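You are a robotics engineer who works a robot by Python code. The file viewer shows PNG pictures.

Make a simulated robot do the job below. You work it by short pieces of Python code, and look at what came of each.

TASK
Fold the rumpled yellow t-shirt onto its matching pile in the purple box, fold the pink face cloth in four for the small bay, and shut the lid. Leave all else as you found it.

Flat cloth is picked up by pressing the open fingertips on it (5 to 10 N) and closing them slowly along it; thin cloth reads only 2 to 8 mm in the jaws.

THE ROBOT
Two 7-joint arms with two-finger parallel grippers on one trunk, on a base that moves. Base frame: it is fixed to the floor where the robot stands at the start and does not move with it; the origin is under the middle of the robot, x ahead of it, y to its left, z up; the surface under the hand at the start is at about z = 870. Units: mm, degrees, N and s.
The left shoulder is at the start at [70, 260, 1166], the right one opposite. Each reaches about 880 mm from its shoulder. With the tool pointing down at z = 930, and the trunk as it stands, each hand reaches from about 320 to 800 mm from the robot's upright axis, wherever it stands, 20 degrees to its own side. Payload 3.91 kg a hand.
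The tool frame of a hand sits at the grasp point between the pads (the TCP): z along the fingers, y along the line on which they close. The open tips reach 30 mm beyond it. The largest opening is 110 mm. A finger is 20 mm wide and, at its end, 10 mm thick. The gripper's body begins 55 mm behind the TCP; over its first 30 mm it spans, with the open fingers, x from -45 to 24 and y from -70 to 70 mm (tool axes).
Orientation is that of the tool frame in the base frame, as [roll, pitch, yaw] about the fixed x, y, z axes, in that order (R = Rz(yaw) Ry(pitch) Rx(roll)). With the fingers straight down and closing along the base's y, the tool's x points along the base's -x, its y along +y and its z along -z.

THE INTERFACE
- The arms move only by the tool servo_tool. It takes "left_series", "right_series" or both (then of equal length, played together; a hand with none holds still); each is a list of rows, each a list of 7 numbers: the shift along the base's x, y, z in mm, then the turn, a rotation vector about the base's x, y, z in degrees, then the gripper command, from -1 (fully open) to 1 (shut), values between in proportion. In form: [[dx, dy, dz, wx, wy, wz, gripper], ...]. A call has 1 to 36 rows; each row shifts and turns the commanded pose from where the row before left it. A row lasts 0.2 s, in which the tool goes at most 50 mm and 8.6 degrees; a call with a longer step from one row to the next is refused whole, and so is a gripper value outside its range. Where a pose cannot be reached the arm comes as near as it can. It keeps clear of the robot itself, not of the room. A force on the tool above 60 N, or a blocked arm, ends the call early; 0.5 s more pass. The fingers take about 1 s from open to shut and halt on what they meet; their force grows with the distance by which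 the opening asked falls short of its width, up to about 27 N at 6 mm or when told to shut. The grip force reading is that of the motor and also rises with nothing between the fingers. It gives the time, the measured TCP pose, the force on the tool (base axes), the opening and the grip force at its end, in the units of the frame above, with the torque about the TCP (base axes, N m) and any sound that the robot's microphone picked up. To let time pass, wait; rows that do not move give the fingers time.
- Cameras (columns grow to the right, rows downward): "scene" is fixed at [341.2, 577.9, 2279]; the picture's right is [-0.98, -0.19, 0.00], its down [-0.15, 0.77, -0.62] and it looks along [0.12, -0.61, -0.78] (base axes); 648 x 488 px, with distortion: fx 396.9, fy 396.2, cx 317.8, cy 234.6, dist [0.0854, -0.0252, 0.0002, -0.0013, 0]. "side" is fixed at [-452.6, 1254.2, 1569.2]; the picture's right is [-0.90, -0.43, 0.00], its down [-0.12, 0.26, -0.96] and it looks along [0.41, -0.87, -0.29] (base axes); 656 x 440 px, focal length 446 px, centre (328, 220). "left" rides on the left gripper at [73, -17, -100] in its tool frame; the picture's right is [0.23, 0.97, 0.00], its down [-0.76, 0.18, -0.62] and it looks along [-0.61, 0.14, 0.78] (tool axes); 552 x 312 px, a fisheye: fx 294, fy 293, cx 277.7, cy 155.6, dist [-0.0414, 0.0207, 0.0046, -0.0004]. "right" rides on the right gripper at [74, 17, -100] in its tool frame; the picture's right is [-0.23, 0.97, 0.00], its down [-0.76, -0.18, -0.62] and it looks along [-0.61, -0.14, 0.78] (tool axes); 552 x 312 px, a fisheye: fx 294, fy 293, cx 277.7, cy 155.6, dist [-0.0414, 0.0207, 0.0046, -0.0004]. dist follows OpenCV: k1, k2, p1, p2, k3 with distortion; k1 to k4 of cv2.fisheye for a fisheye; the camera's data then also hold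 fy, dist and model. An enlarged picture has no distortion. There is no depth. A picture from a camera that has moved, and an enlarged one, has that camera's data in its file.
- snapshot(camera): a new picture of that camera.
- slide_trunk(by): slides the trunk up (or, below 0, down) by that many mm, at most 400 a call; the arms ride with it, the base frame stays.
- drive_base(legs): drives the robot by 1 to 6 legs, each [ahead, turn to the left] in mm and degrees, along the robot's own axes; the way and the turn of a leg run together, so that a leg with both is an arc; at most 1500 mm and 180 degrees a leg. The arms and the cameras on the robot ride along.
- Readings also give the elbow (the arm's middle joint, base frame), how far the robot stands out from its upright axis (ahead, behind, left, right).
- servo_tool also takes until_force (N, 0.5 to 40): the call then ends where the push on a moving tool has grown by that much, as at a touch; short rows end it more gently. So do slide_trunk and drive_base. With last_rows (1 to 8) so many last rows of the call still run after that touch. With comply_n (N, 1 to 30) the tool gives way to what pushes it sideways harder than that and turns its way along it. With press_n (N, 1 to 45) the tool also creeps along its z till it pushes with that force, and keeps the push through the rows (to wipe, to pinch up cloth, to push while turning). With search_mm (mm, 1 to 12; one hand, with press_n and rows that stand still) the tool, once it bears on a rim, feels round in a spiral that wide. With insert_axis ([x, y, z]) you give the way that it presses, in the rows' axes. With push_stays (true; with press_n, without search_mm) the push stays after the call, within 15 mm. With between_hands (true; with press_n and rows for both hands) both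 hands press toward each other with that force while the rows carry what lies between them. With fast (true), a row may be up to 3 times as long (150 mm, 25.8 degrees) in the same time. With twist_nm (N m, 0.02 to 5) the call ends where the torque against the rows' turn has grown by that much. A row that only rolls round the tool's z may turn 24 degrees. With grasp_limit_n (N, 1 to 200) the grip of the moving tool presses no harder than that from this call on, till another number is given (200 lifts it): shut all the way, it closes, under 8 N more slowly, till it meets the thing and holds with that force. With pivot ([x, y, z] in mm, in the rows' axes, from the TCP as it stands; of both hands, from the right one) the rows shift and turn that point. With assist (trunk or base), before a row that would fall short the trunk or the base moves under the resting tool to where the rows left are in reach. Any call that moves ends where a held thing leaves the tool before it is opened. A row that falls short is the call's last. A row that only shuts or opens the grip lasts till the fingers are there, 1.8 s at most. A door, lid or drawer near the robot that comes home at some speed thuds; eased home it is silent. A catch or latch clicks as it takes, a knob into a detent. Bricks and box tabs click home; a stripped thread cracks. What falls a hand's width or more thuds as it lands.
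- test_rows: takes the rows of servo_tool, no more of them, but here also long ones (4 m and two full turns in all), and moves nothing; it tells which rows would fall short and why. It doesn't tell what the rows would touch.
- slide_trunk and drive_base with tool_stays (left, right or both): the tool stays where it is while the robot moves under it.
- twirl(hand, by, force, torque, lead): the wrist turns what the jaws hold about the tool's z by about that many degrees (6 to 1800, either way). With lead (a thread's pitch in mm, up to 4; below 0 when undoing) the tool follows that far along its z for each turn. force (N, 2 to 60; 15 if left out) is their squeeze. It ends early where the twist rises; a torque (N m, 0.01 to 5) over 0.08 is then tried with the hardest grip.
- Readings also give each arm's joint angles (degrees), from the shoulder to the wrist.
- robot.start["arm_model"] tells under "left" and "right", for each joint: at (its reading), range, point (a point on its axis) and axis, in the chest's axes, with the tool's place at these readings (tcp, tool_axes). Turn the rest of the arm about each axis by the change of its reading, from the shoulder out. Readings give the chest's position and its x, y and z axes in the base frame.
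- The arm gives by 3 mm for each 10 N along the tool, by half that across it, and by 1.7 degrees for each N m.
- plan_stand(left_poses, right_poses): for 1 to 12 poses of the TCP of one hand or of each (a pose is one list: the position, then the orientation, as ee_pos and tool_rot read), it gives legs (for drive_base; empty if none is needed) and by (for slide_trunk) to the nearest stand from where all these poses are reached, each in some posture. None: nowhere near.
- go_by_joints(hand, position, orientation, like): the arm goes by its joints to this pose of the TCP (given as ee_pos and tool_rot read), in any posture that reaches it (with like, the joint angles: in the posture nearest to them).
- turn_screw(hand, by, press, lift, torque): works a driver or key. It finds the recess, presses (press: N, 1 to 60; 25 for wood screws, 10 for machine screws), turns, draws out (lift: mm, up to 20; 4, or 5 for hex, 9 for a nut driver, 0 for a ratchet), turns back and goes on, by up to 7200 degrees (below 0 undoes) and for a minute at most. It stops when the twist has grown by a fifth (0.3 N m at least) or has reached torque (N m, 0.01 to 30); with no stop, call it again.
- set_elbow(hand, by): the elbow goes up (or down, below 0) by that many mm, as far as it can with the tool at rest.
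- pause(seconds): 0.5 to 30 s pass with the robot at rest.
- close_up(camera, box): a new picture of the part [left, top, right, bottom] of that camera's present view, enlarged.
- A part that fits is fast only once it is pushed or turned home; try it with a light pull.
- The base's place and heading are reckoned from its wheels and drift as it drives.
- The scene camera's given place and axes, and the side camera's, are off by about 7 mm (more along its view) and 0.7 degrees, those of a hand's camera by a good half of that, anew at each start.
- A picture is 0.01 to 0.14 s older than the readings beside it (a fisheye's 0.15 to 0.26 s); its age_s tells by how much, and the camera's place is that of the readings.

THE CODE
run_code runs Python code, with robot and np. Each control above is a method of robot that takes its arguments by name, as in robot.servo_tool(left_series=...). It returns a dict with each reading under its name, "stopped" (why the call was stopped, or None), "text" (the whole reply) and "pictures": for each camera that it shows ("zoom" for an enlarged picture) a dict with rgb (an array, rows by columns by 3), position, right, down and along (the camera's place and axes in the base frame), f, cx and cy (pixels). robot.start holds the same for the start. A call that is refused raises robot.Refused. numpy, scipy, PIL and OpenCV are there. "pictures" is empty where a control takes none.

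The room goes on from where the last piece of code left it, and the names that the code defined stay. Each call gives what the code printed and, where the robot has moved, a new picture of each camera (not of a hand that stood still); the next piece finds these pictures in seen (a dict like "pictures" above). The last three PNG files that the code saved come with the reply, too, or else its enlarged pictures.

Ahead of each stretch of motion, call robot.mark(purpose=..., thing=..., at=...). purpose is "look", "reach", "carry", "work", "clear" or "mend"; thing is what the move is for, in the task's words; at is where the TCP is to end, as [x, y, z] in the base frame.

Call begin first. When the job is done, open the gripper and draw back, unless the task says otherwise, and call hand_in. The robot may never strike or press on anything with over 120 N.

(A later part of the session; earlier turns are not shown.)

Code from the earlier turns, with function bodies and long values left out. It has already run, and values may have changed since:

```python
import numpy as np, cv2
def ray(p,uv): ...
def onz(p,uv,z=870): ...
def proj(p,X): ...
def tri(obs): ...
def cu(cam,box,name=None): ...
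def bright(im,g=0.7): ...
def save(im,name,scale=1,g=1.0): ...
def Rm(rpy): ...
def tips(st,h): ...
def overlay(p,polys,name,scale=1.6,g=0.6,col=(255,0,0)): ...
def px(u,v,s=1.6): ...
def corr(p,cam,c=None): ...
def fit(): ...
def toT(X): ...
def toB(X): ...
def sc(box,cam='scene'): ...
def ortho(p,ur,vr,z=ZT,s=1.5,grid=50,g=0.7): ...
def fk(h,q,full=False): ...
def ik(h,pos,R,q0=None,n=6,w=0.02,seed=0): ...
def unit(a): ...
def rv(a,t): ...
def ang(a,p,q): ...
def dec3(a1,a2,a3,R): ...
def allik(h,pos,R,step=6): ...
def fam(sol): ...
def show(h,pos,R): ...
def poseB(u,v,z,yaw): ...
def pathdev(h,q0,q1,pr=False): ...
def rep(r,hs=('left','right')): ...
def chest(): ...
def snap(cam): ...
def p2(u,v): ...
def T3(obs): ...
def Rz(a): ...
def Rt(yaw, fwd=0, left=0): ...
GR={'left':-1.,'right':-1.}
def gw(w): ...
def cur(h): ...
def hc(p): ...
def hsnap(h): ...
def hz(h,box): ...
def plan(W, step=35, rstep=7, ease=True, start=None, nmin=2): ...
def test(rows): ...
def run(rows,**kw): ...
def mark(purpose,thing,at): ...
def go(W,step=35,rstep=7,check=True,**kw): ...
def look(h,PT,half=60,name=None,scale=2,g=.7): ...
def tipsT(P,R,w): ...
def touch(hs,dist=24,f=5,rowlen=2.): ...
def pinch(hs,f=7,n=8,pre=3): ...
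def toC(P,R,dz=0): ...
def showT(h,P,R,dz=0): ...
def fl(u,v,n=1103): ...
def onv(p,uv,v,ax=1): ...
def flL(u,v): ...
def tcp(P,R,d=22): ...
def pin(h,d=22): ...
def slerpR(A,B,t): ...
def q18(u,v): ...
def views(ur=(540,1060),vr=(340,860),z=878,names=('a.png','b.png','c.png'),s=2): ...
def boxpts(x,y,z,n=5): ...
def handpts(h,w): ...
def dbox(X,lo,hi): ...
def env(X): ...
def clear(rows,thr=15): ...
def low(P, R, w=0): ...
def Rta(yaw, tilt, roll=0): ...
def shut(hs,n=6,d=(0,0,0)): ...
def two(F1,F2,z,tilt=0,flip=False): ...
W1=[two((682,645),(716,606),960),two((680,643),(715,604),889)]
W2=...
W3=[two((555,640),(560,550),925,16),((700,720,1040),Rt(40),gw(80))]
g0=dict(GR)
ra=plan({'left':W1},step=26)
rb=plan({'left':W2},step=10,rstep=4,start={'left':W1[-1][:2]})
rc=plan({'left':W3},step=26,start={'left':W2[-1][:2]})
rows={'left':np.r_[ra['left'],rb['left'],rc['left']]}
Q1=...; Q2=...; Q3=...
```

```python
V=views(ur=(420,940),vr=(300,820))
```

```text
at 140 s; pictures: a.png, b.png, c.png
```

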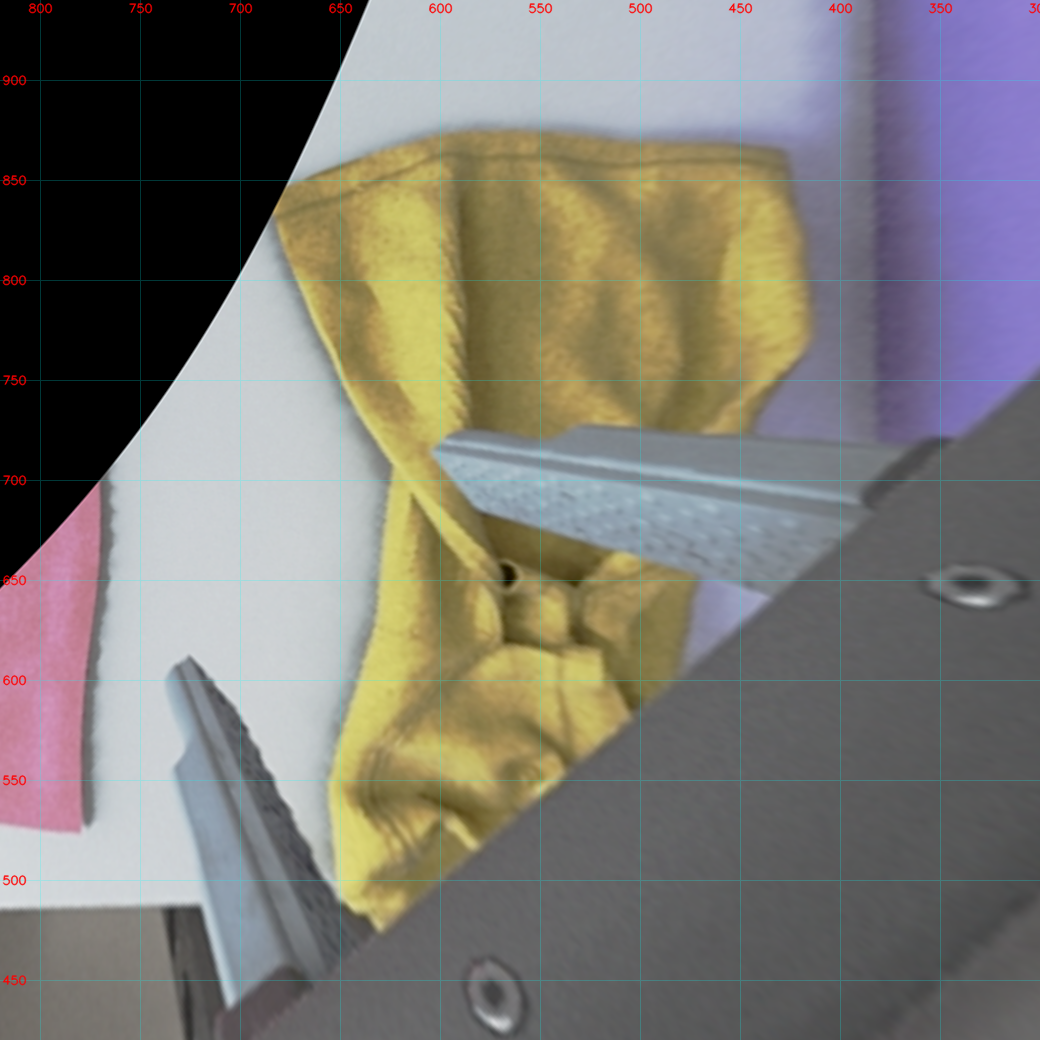

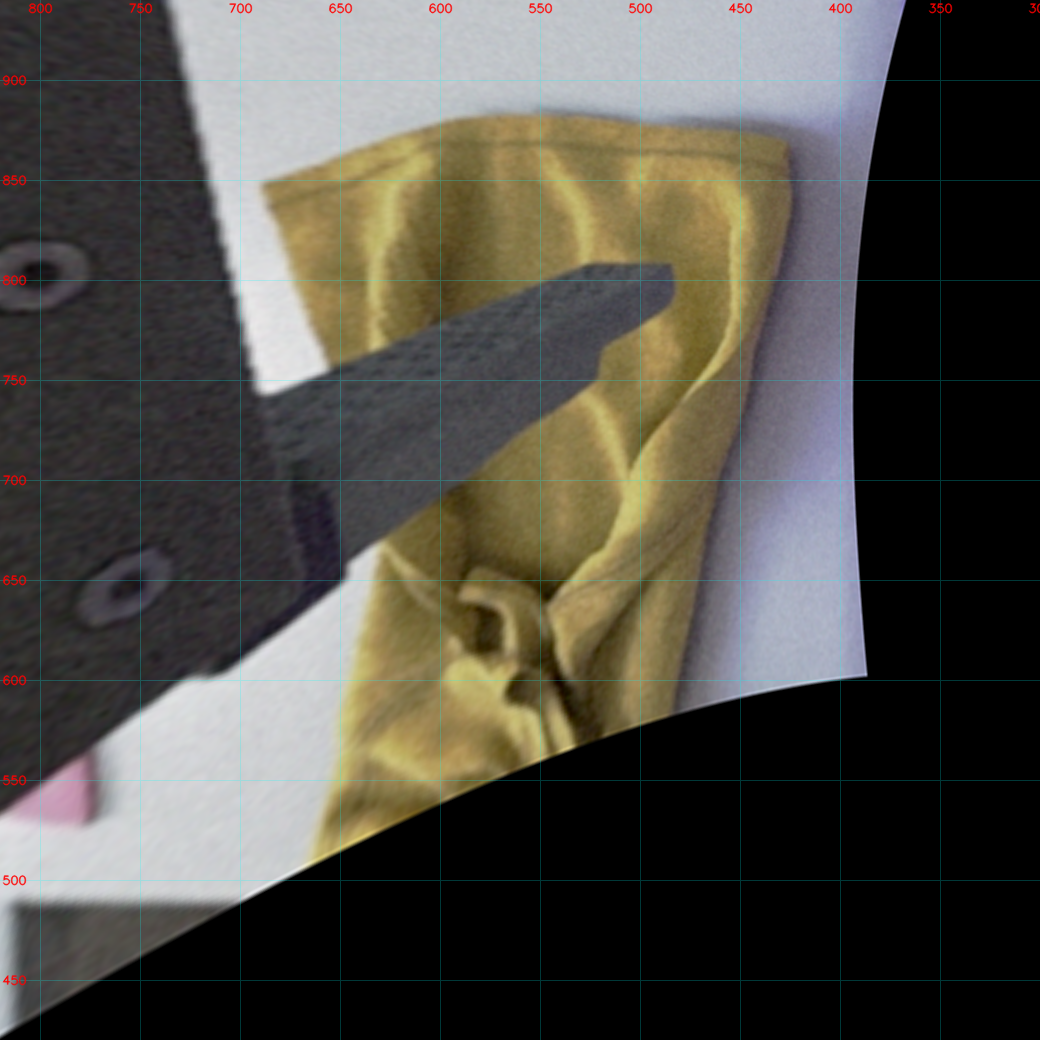

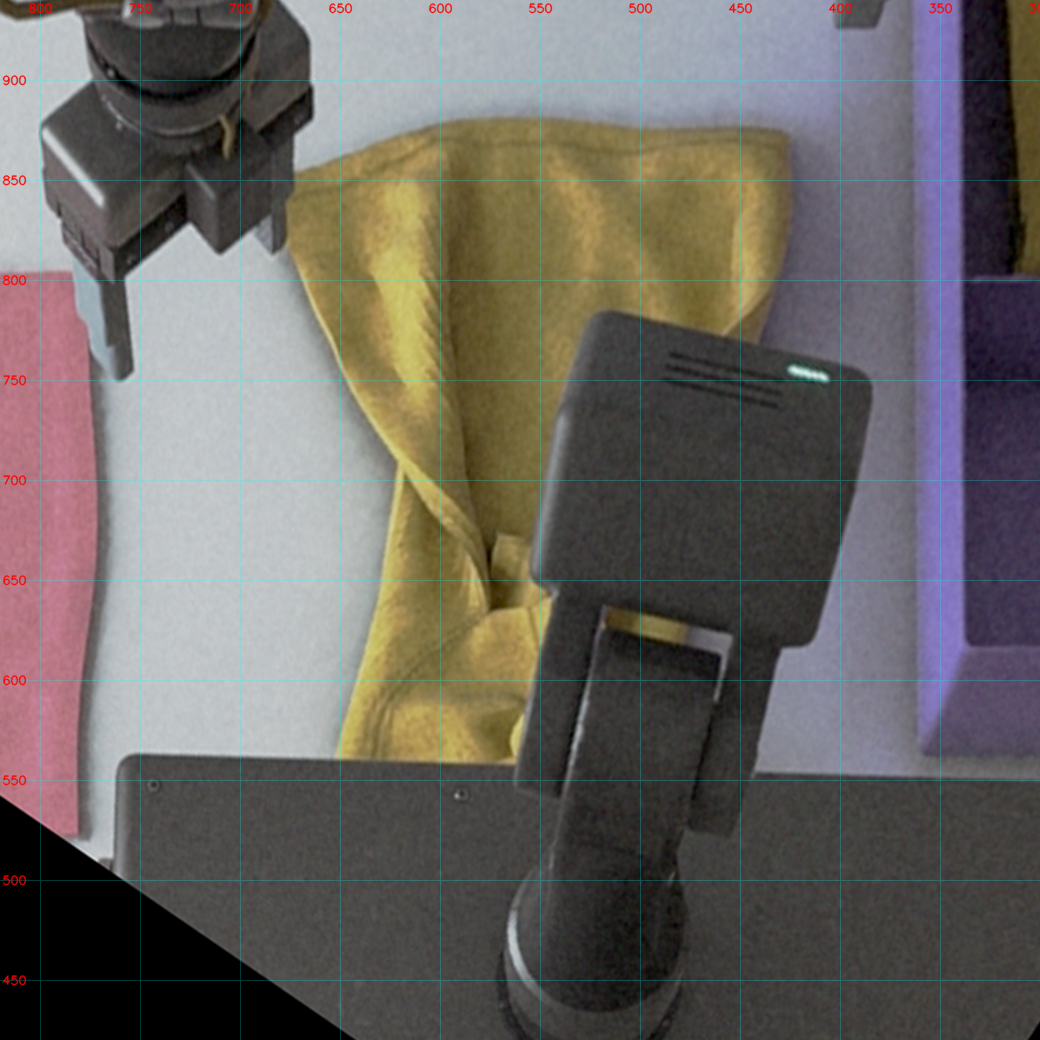

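```python
mark('reach','yellow t-shirt',(828,668,985))
rows=plan({'left':[((835,668,985),Rt(8,0,-3),gw(40))],'right':[((852,445,985),Rt(-5,0,-6),gw(44))]},step=24);clear(rows)
if test(rows):
    r=run(rows)
    U1=look('left',(815,650,880),110,'a.png',g=.9);U2=look('right',(830,450,880),110,'b.png',g=.55)
    save(np.r_[hsnap('left')['rgb'],hsnap('right')['rgb']],'c.png',1.8,.65)
```

```text
clearance left {}
 clearance right {}
test 14 rows: every row is in reach
t 143.0 stopped None
  left T [836.9 667.2 985.2] rpyT [177.1   0.7   7.9] w 39.6 gf 0.2 F [-0.6  0.4 -0.3] q [117, 9, -127, 82, -58, 32, -6] E [ 661.  842. 1321.]
  right T [854.7 445.2 984.8] rpyT [174.2  -0.7  -5. ] w 45.4 gf 0.1 F [ 0.4  0.3 -0.6] q [116, -4, -132, 68, -64, 37, -18] E [ 650.  336. 1310.]
  base T [239.2 560.4] head -1.7 chest z 1165.9
   left joints allow a turn about the tool's z of [170.0, -190.0]
   right joints allow a turn about the tool's z of [200.0, -160.0]
at 143 s; pictures: scene, right, left, side, a.png, b.png, c.png
```

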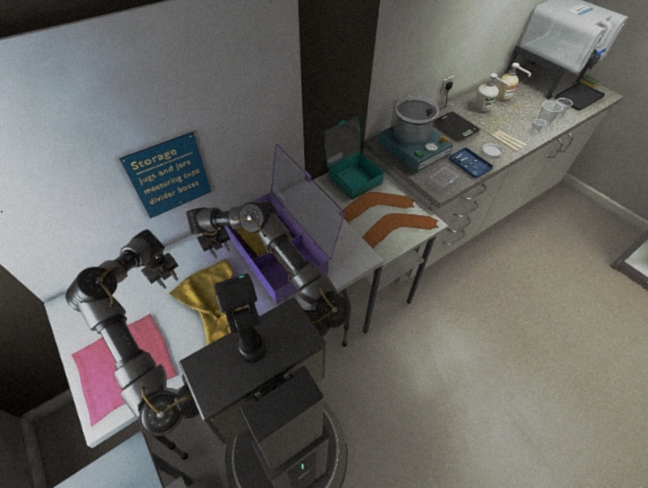

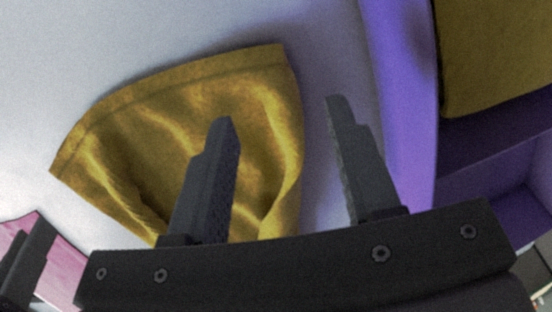

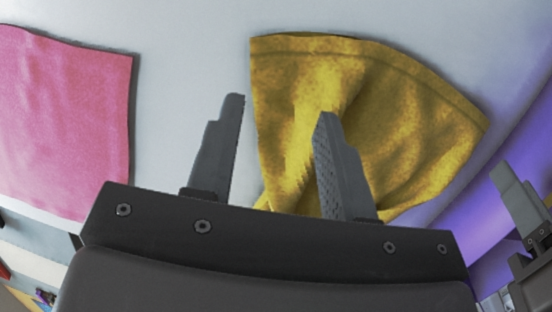

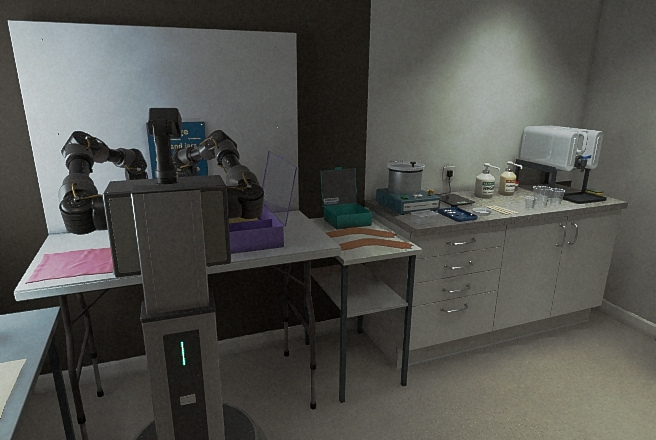

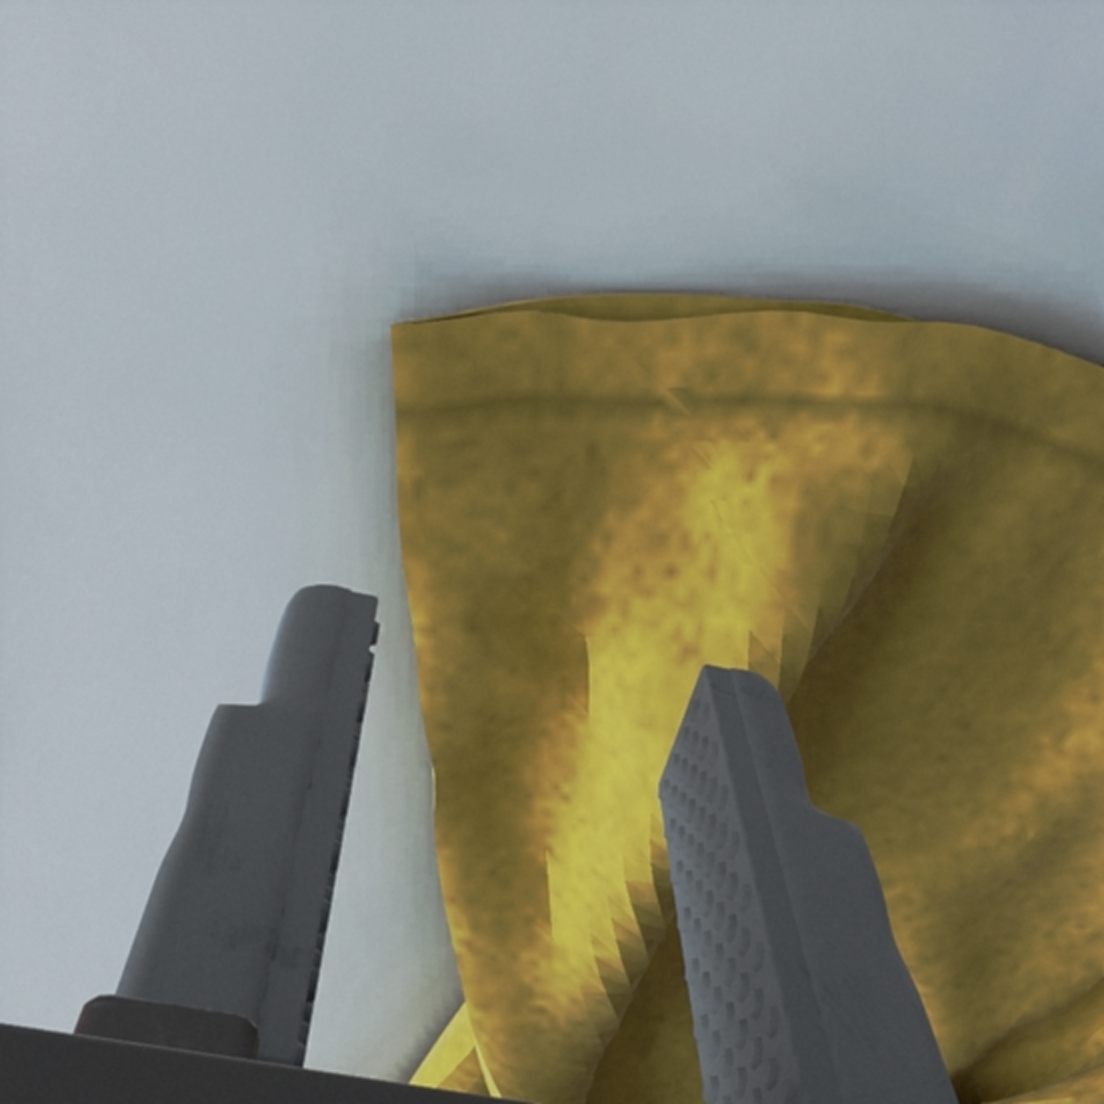

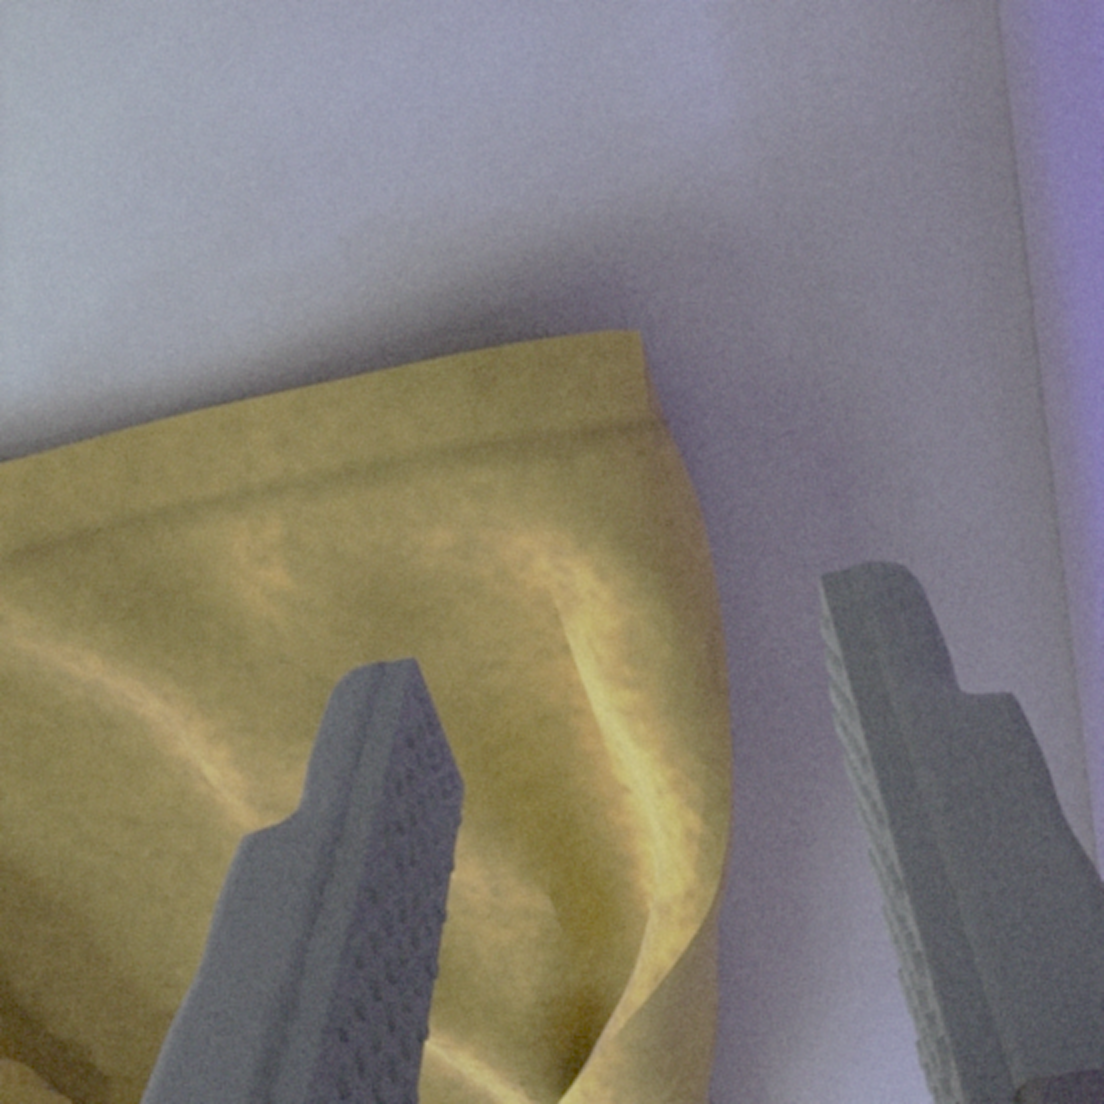

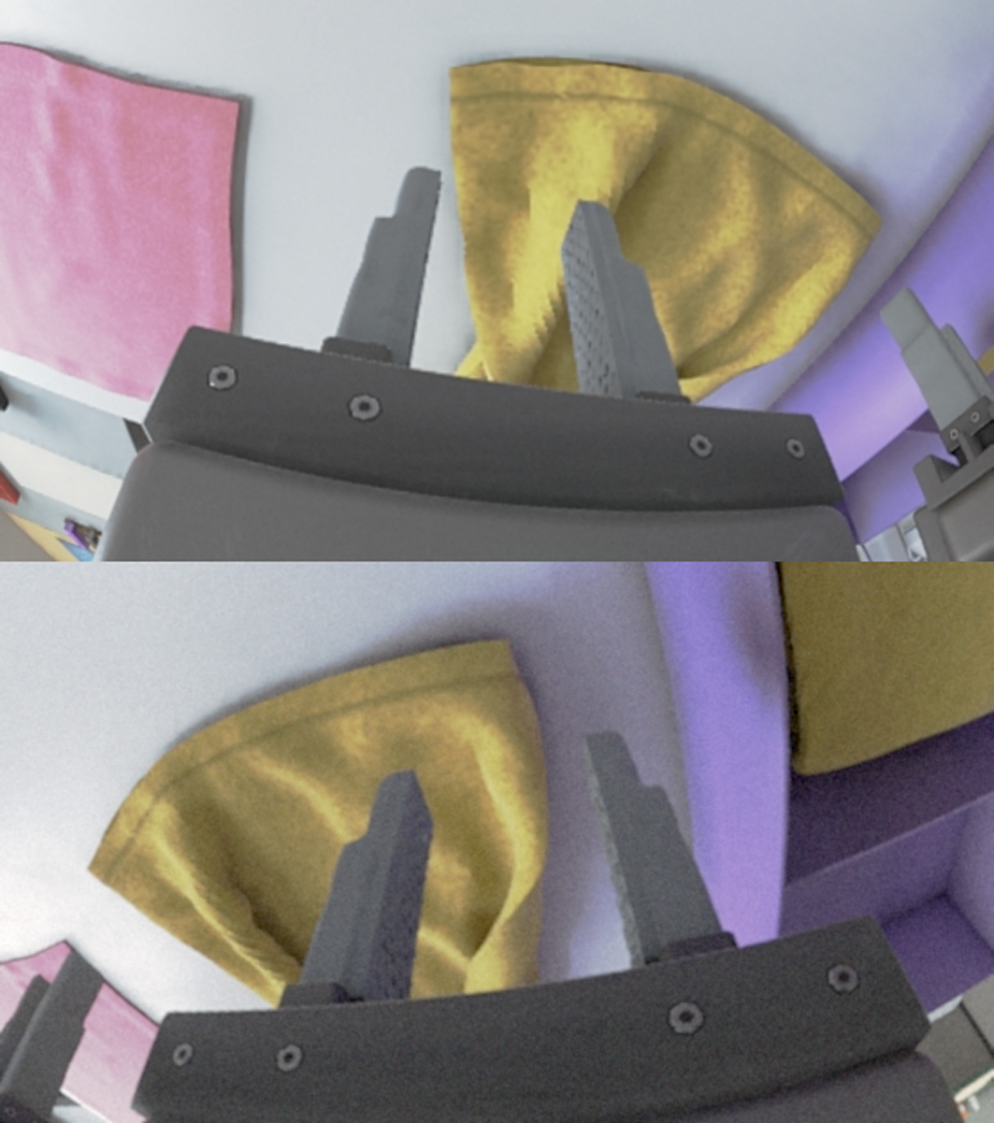

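```python
HL=hsnap('left');HR=hsnap('right')
print('L corner',T3([(U1,p2(392,324)),(HR,px(89,869-561.6,1.8))]))
print('R corner',T3([(U2,p2(640,332)),(HL,px(881,219,1.8))]))
print(toT(onz(U1,[p2(392,324),p2(400,500),p2(420,680),p2(445,880)],873)))
for z in(878,892): print(toT(onz(U2,[p2(640,332),p2(700,500),p2(730,720),p2(715,900),p2(545,570),p2(620,750),p2(665,890)],z)))
aL=Rt(19,0,-4);PL=low((819,665,871),aL,30)
aR=Rt(-6,0,-5);PR=low((846,438,874),aR,42)
overlay(U1,tipsT(PL,aL,30),'a.png',2,.9);overlay(U2,tipsT(PR,aR,42),'b.png',2,.55)
rows=plan({'left':[(PL+[0,0,7],aL,gw(30))],'right':[(PR+[0,0,4],aR,gw(42))]},step=16);clear(rows);test(rows)
```

```text
L corner (array([846.6, 688.2, 883. ]), [2.2, 2.2])
R corner (array([864.3, 424.2, 873.3]), [1.5, 1.5])
[[841.3 687.4 873. ]
 [812.7 677.1 873. ]
 [777.8 662.  873. ]
 [729.1 640.2 873. ]]
[[867.2 424.4 878. ]
 [836.5 422.9 878. ]
 [790.5 429.7 878. ]
 [746.7 444.9 878. ]
 [833.6 453.1 878. ]
 [791.9 452.4 878. ]
 [753.7 454.4 878. ]]
[[871.1 424.8 892. ]
 [842.5 423.4 892. ]
 [799.6 429.7 892. ]
 [758.7 443.9 892. ]
 [839.8 451.6 892. ]
 [800.9 450.9 892. ]
 [765.3 452.8 892. ]]
 clearance left {('fing', 'table'): (9.0, 7)}
 clearance right {('fing', 'table'): (9.0, 7), ('body', 'left'): (14.1, 7)}
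test 7 rows: every row is in reach
at 143 s; pictures: scene, side, a.png, b.png
```

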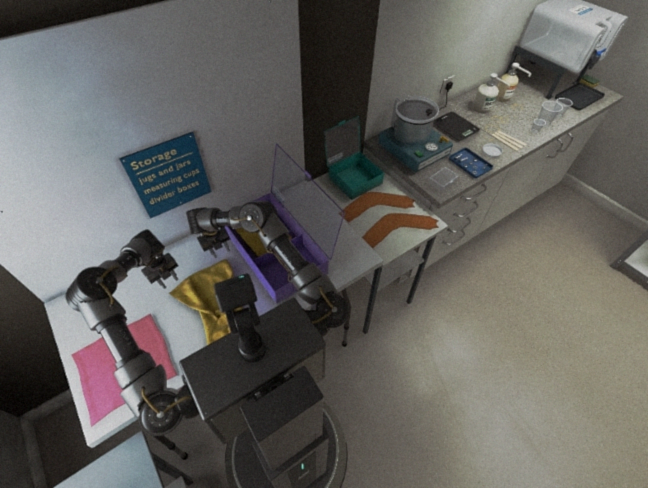

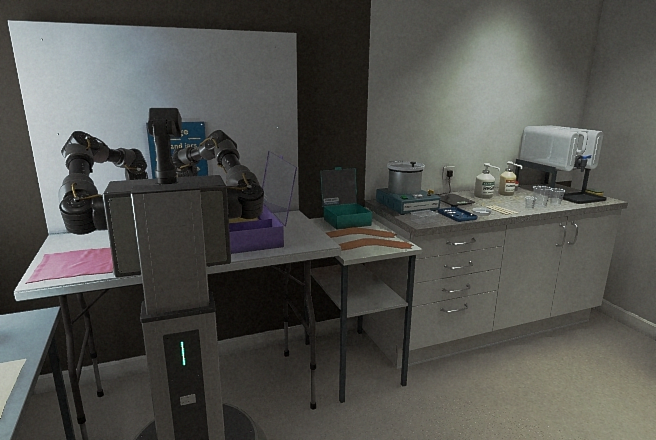

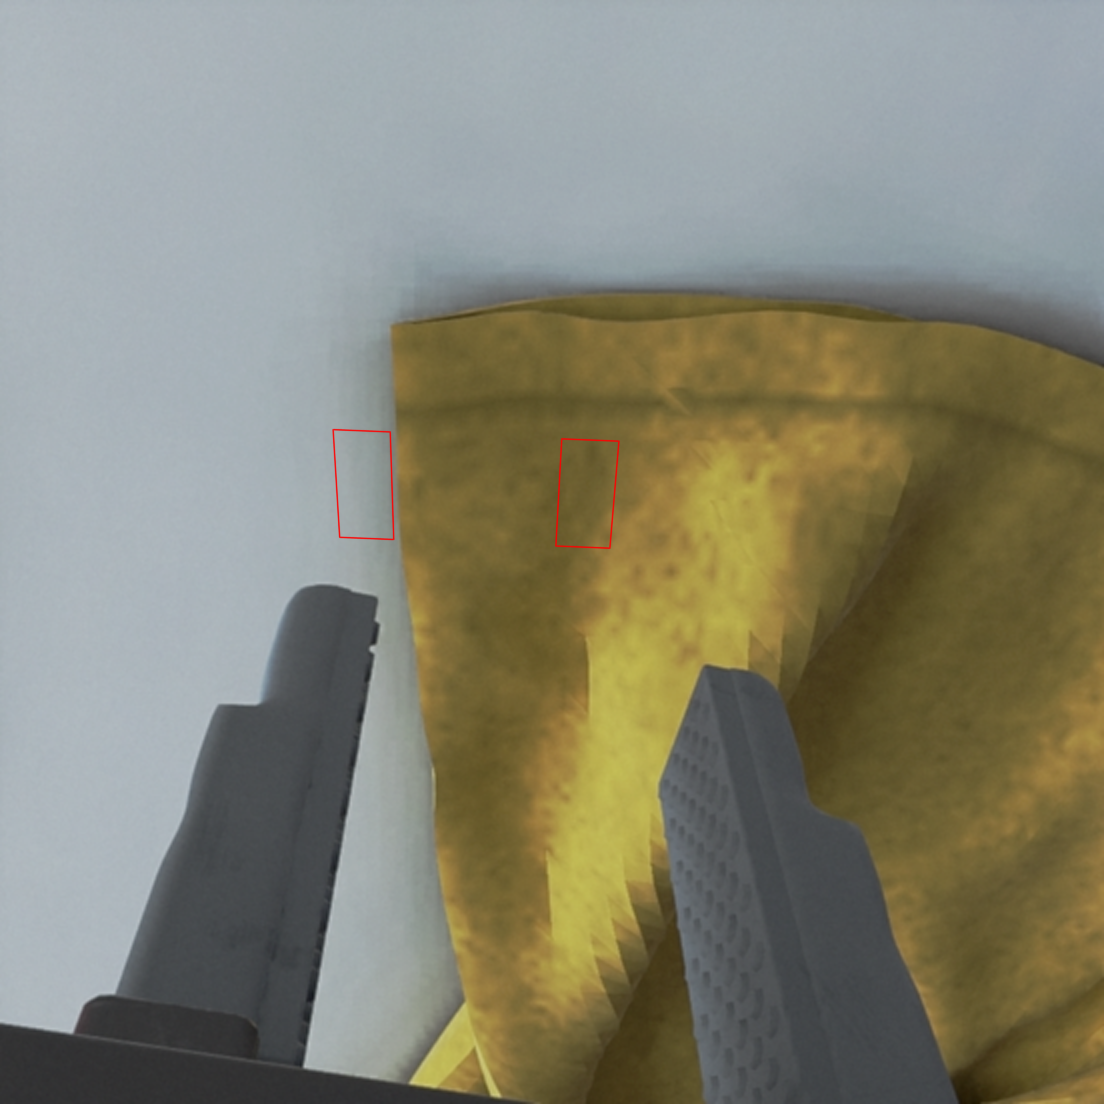

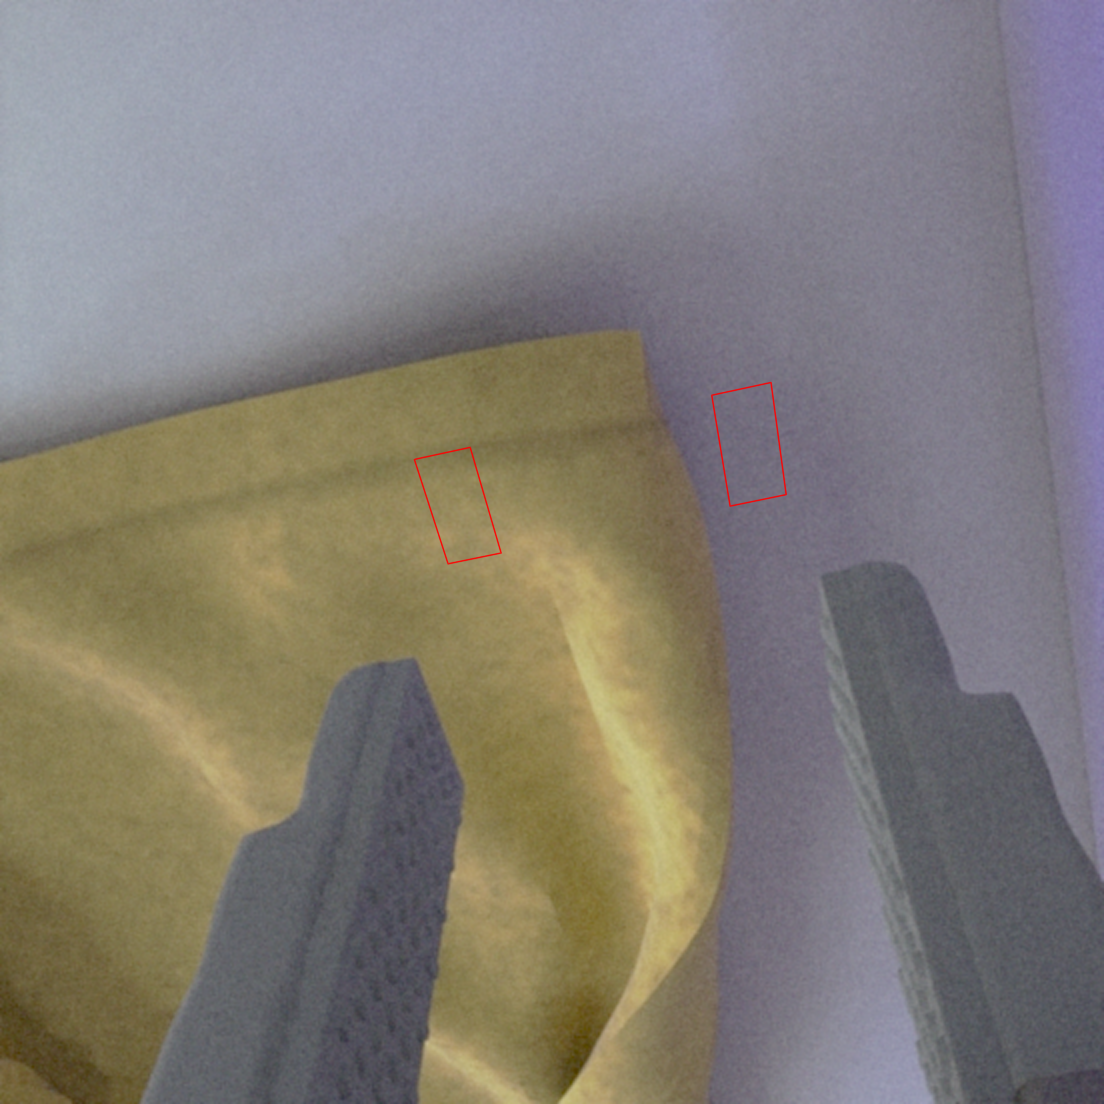

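```python
aL=Rt(19,0,-4);PL=low((820,666,872),aL,30)
aR=Rt(-4,0,-3);PR=low((843,439,873),aR,42)
rows=plan({'left':[(PL+[0,0,3],aL,gw(30))],'right':[(PR+[0,0,3],aR,gw(42))]},step=16);clear(rows)
mark('reach','yellow t-shirt',PL)
r=run(rows)
mark('work','yellow t-shirt',PL)
r=pinch(['left','right'],f=6,n=6,pre=5)
U1=look('left',(820,666,880),70,'a.png',g=.9);U2=look('right',(843,439,880),70,'b.png',g=.55)
```

```text
clearance left {('fing', 'table'): (6.0, 7)}
 clearance right {('fing', 'table'): (7.0, 7), ('body', 'left'): (12.0, 7)}
t 145.1 stopped None
  left T [822.6 668.4 907.4] rpyT [176.3   0.8  19. ] w 29.5 gf 0.1 F [-0.2  0.1  0. ] q [109, 11, -126, 86, -55, 21, 7] E [ 678.  856. 1272.]
  right T [845.2 441.4 907.6] rpyT [176.8  -0.1  -4. ] w 42.2 gf 0.1 F [ 0.1 -0.5  0. ] q [107, 1, -128, 71, -62, 26, -17] E [ 669.  307. 1258.]
  base T [239.2 560.4] head -1.7 chest z 1166.0
   left joints allow a turn about the tool's z of [190.0, -170.0]
   right joints allow a turn about the tool's z of [200.0, -160.0]
t 154.0 stopped None
  left T [822.1 667.6 901.8] rpyT [175.9   0.8  18.9] w 2.6 gf 26.8 F [-0.9 -0.7  5.8] q [108, 11, -126, 86, -54, 20, 7] E [ 680.  858. 1266.]
  right T [844.8 441.1 903.6] rpyT [176.9   0.   -4.1] w 7.4 gf 5.2 F [-0.9  0.2  5.5] q [106, 1, -128, 70, -62, 26, -17] E [ 670.  308. 1253.]
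  base T [239.2 560.4] head -1.7 chest z 1166.0
   left_mean force [-0.68, 0.28, 5.49]
   right_mean force [-0.05, 0.05, 5.49]
   left joints allow a turn about the tool's z of [190.0, -170.0]
   right joints allow a turn about the tool's z of [200.0, -160.0]
at 154 s; pictures: scene, right, left, side, a.png, b.png
```

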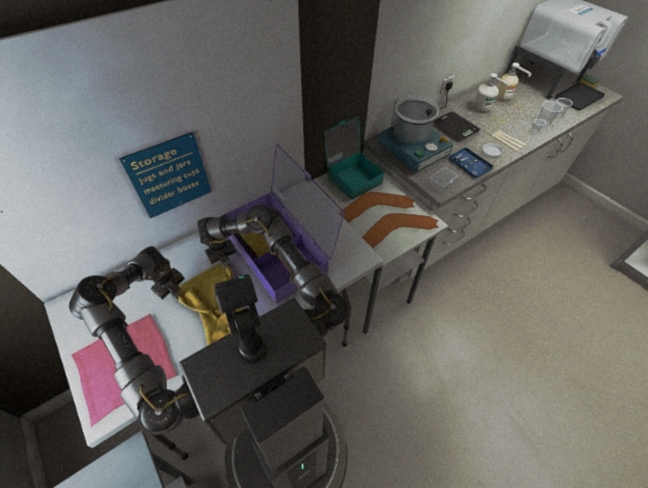

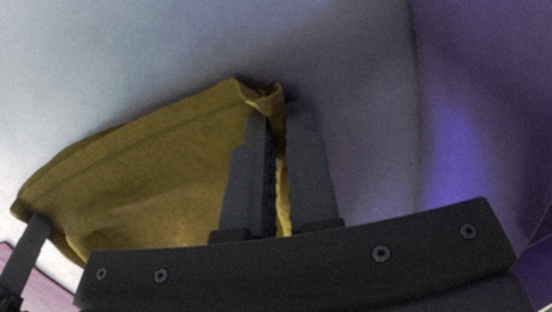

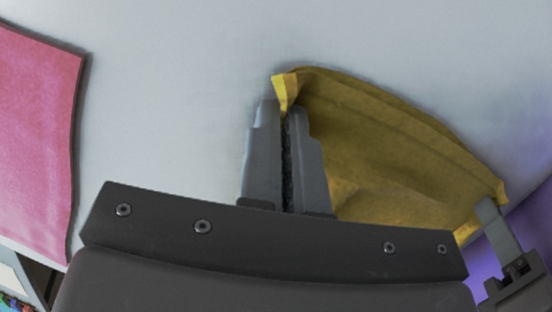

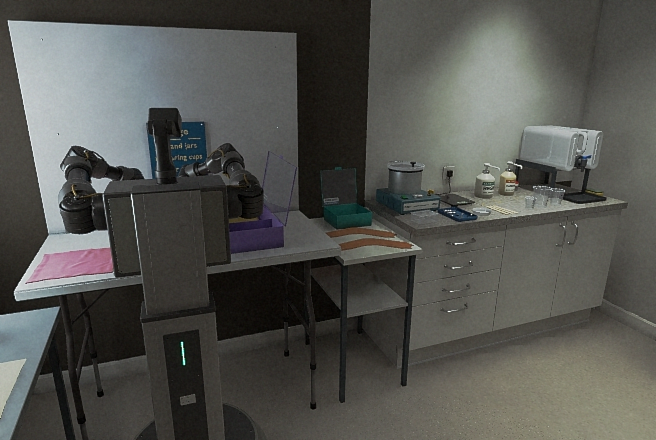

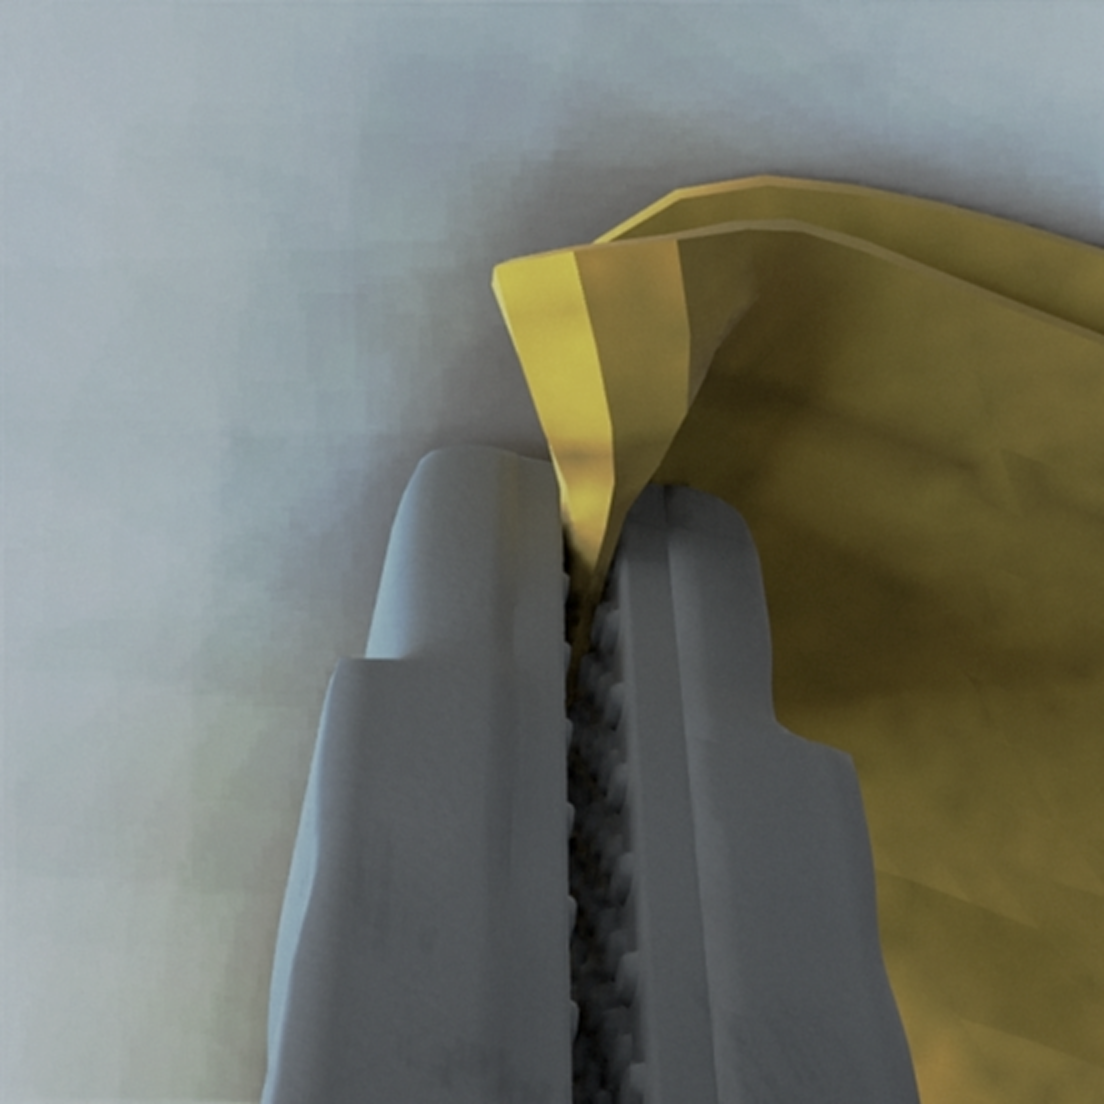

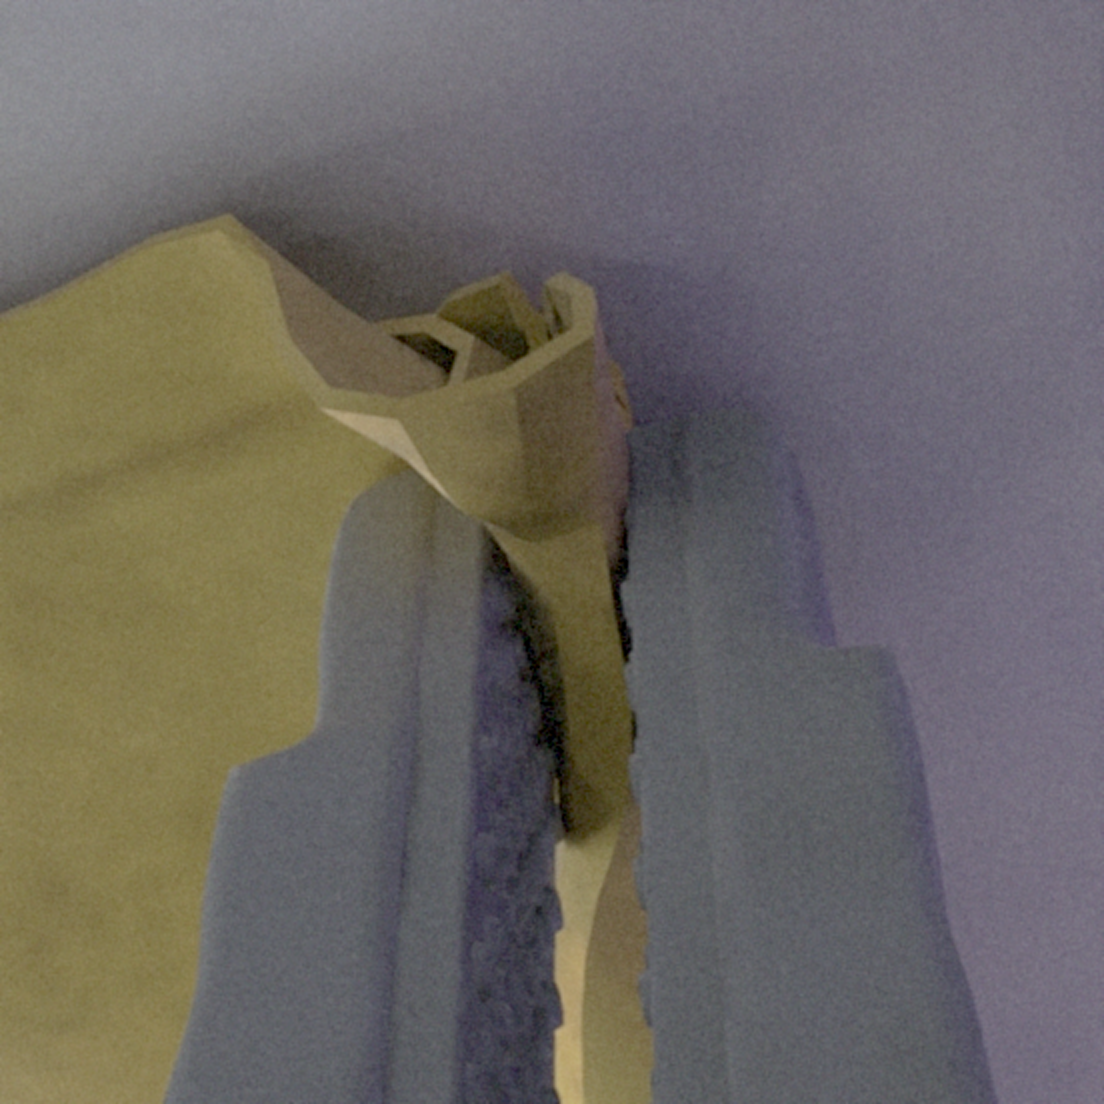

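```python
W={'left':[],'right':[]}
for pl,pr,yl,ll in [((822,661,888),(845,444,890),16,7),((828,643,902),(850,462,903),10,12),((834,622,895),(856,482,896),4,17),((837,613,885),(858,490,887),0,20)]:
    a,b=Rt(yl,0,-ll),Rt(-2,0,ll-7 if ll<15 else ll-4)
    W['left'].append((tcp(pl,a,30),a,1));W['right'].append((tcp(pr,b,30),b,1))
rows=plan(W,step=8,rstep=4);clear(rows,12)
if test(rows):
    mark('work','yellow t-shirt',W['left'][-1][0])
    r=run(rows)
    save(hsnap('left')['rgb'],'a.png',2,.7);save(hsnap('right')['rgb'],'b.png',2,.6)
    save(ortho(sc([110,215,290,375]),(420,940),(300,820),z=878,s=2),'c.png')
```

```text
clearance left {('fing', 'table'): (2.0, 0)}
 clearance right {('fing', 'table'): (4.1, 0)}
test 11 rows: every row is in reach
t 156.6 stopped None
  left T [839.7 624.  909.5] rpyT [160.2   0.1   0.3] w 2.4 gf 25.7 F [-0.4  0.1  0.1] q [105, 14, -123, 83, -42, 24, -12] E [ 681.  879. 1249.]
  right T [860.7 481.3 912.9] rpyT [-163.8    0.5   -2. ] w 4.3 gf 27.5 F [ 0.1 -0.6  0. ] q [103, 8, -119, 71, -52, 28, -20] E [ 672.  261. 1235.]
  base T [239.2 560.4] head -1.7 chest z 1166.0
   left joints allow a turn about the tool's z of [170.0, -200.0]
   right joints allow a turn about the tool's z of [210.0, -170.0]
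at 157 s; pictures: scene, right, left, side, a.png, b.png, c.png
```

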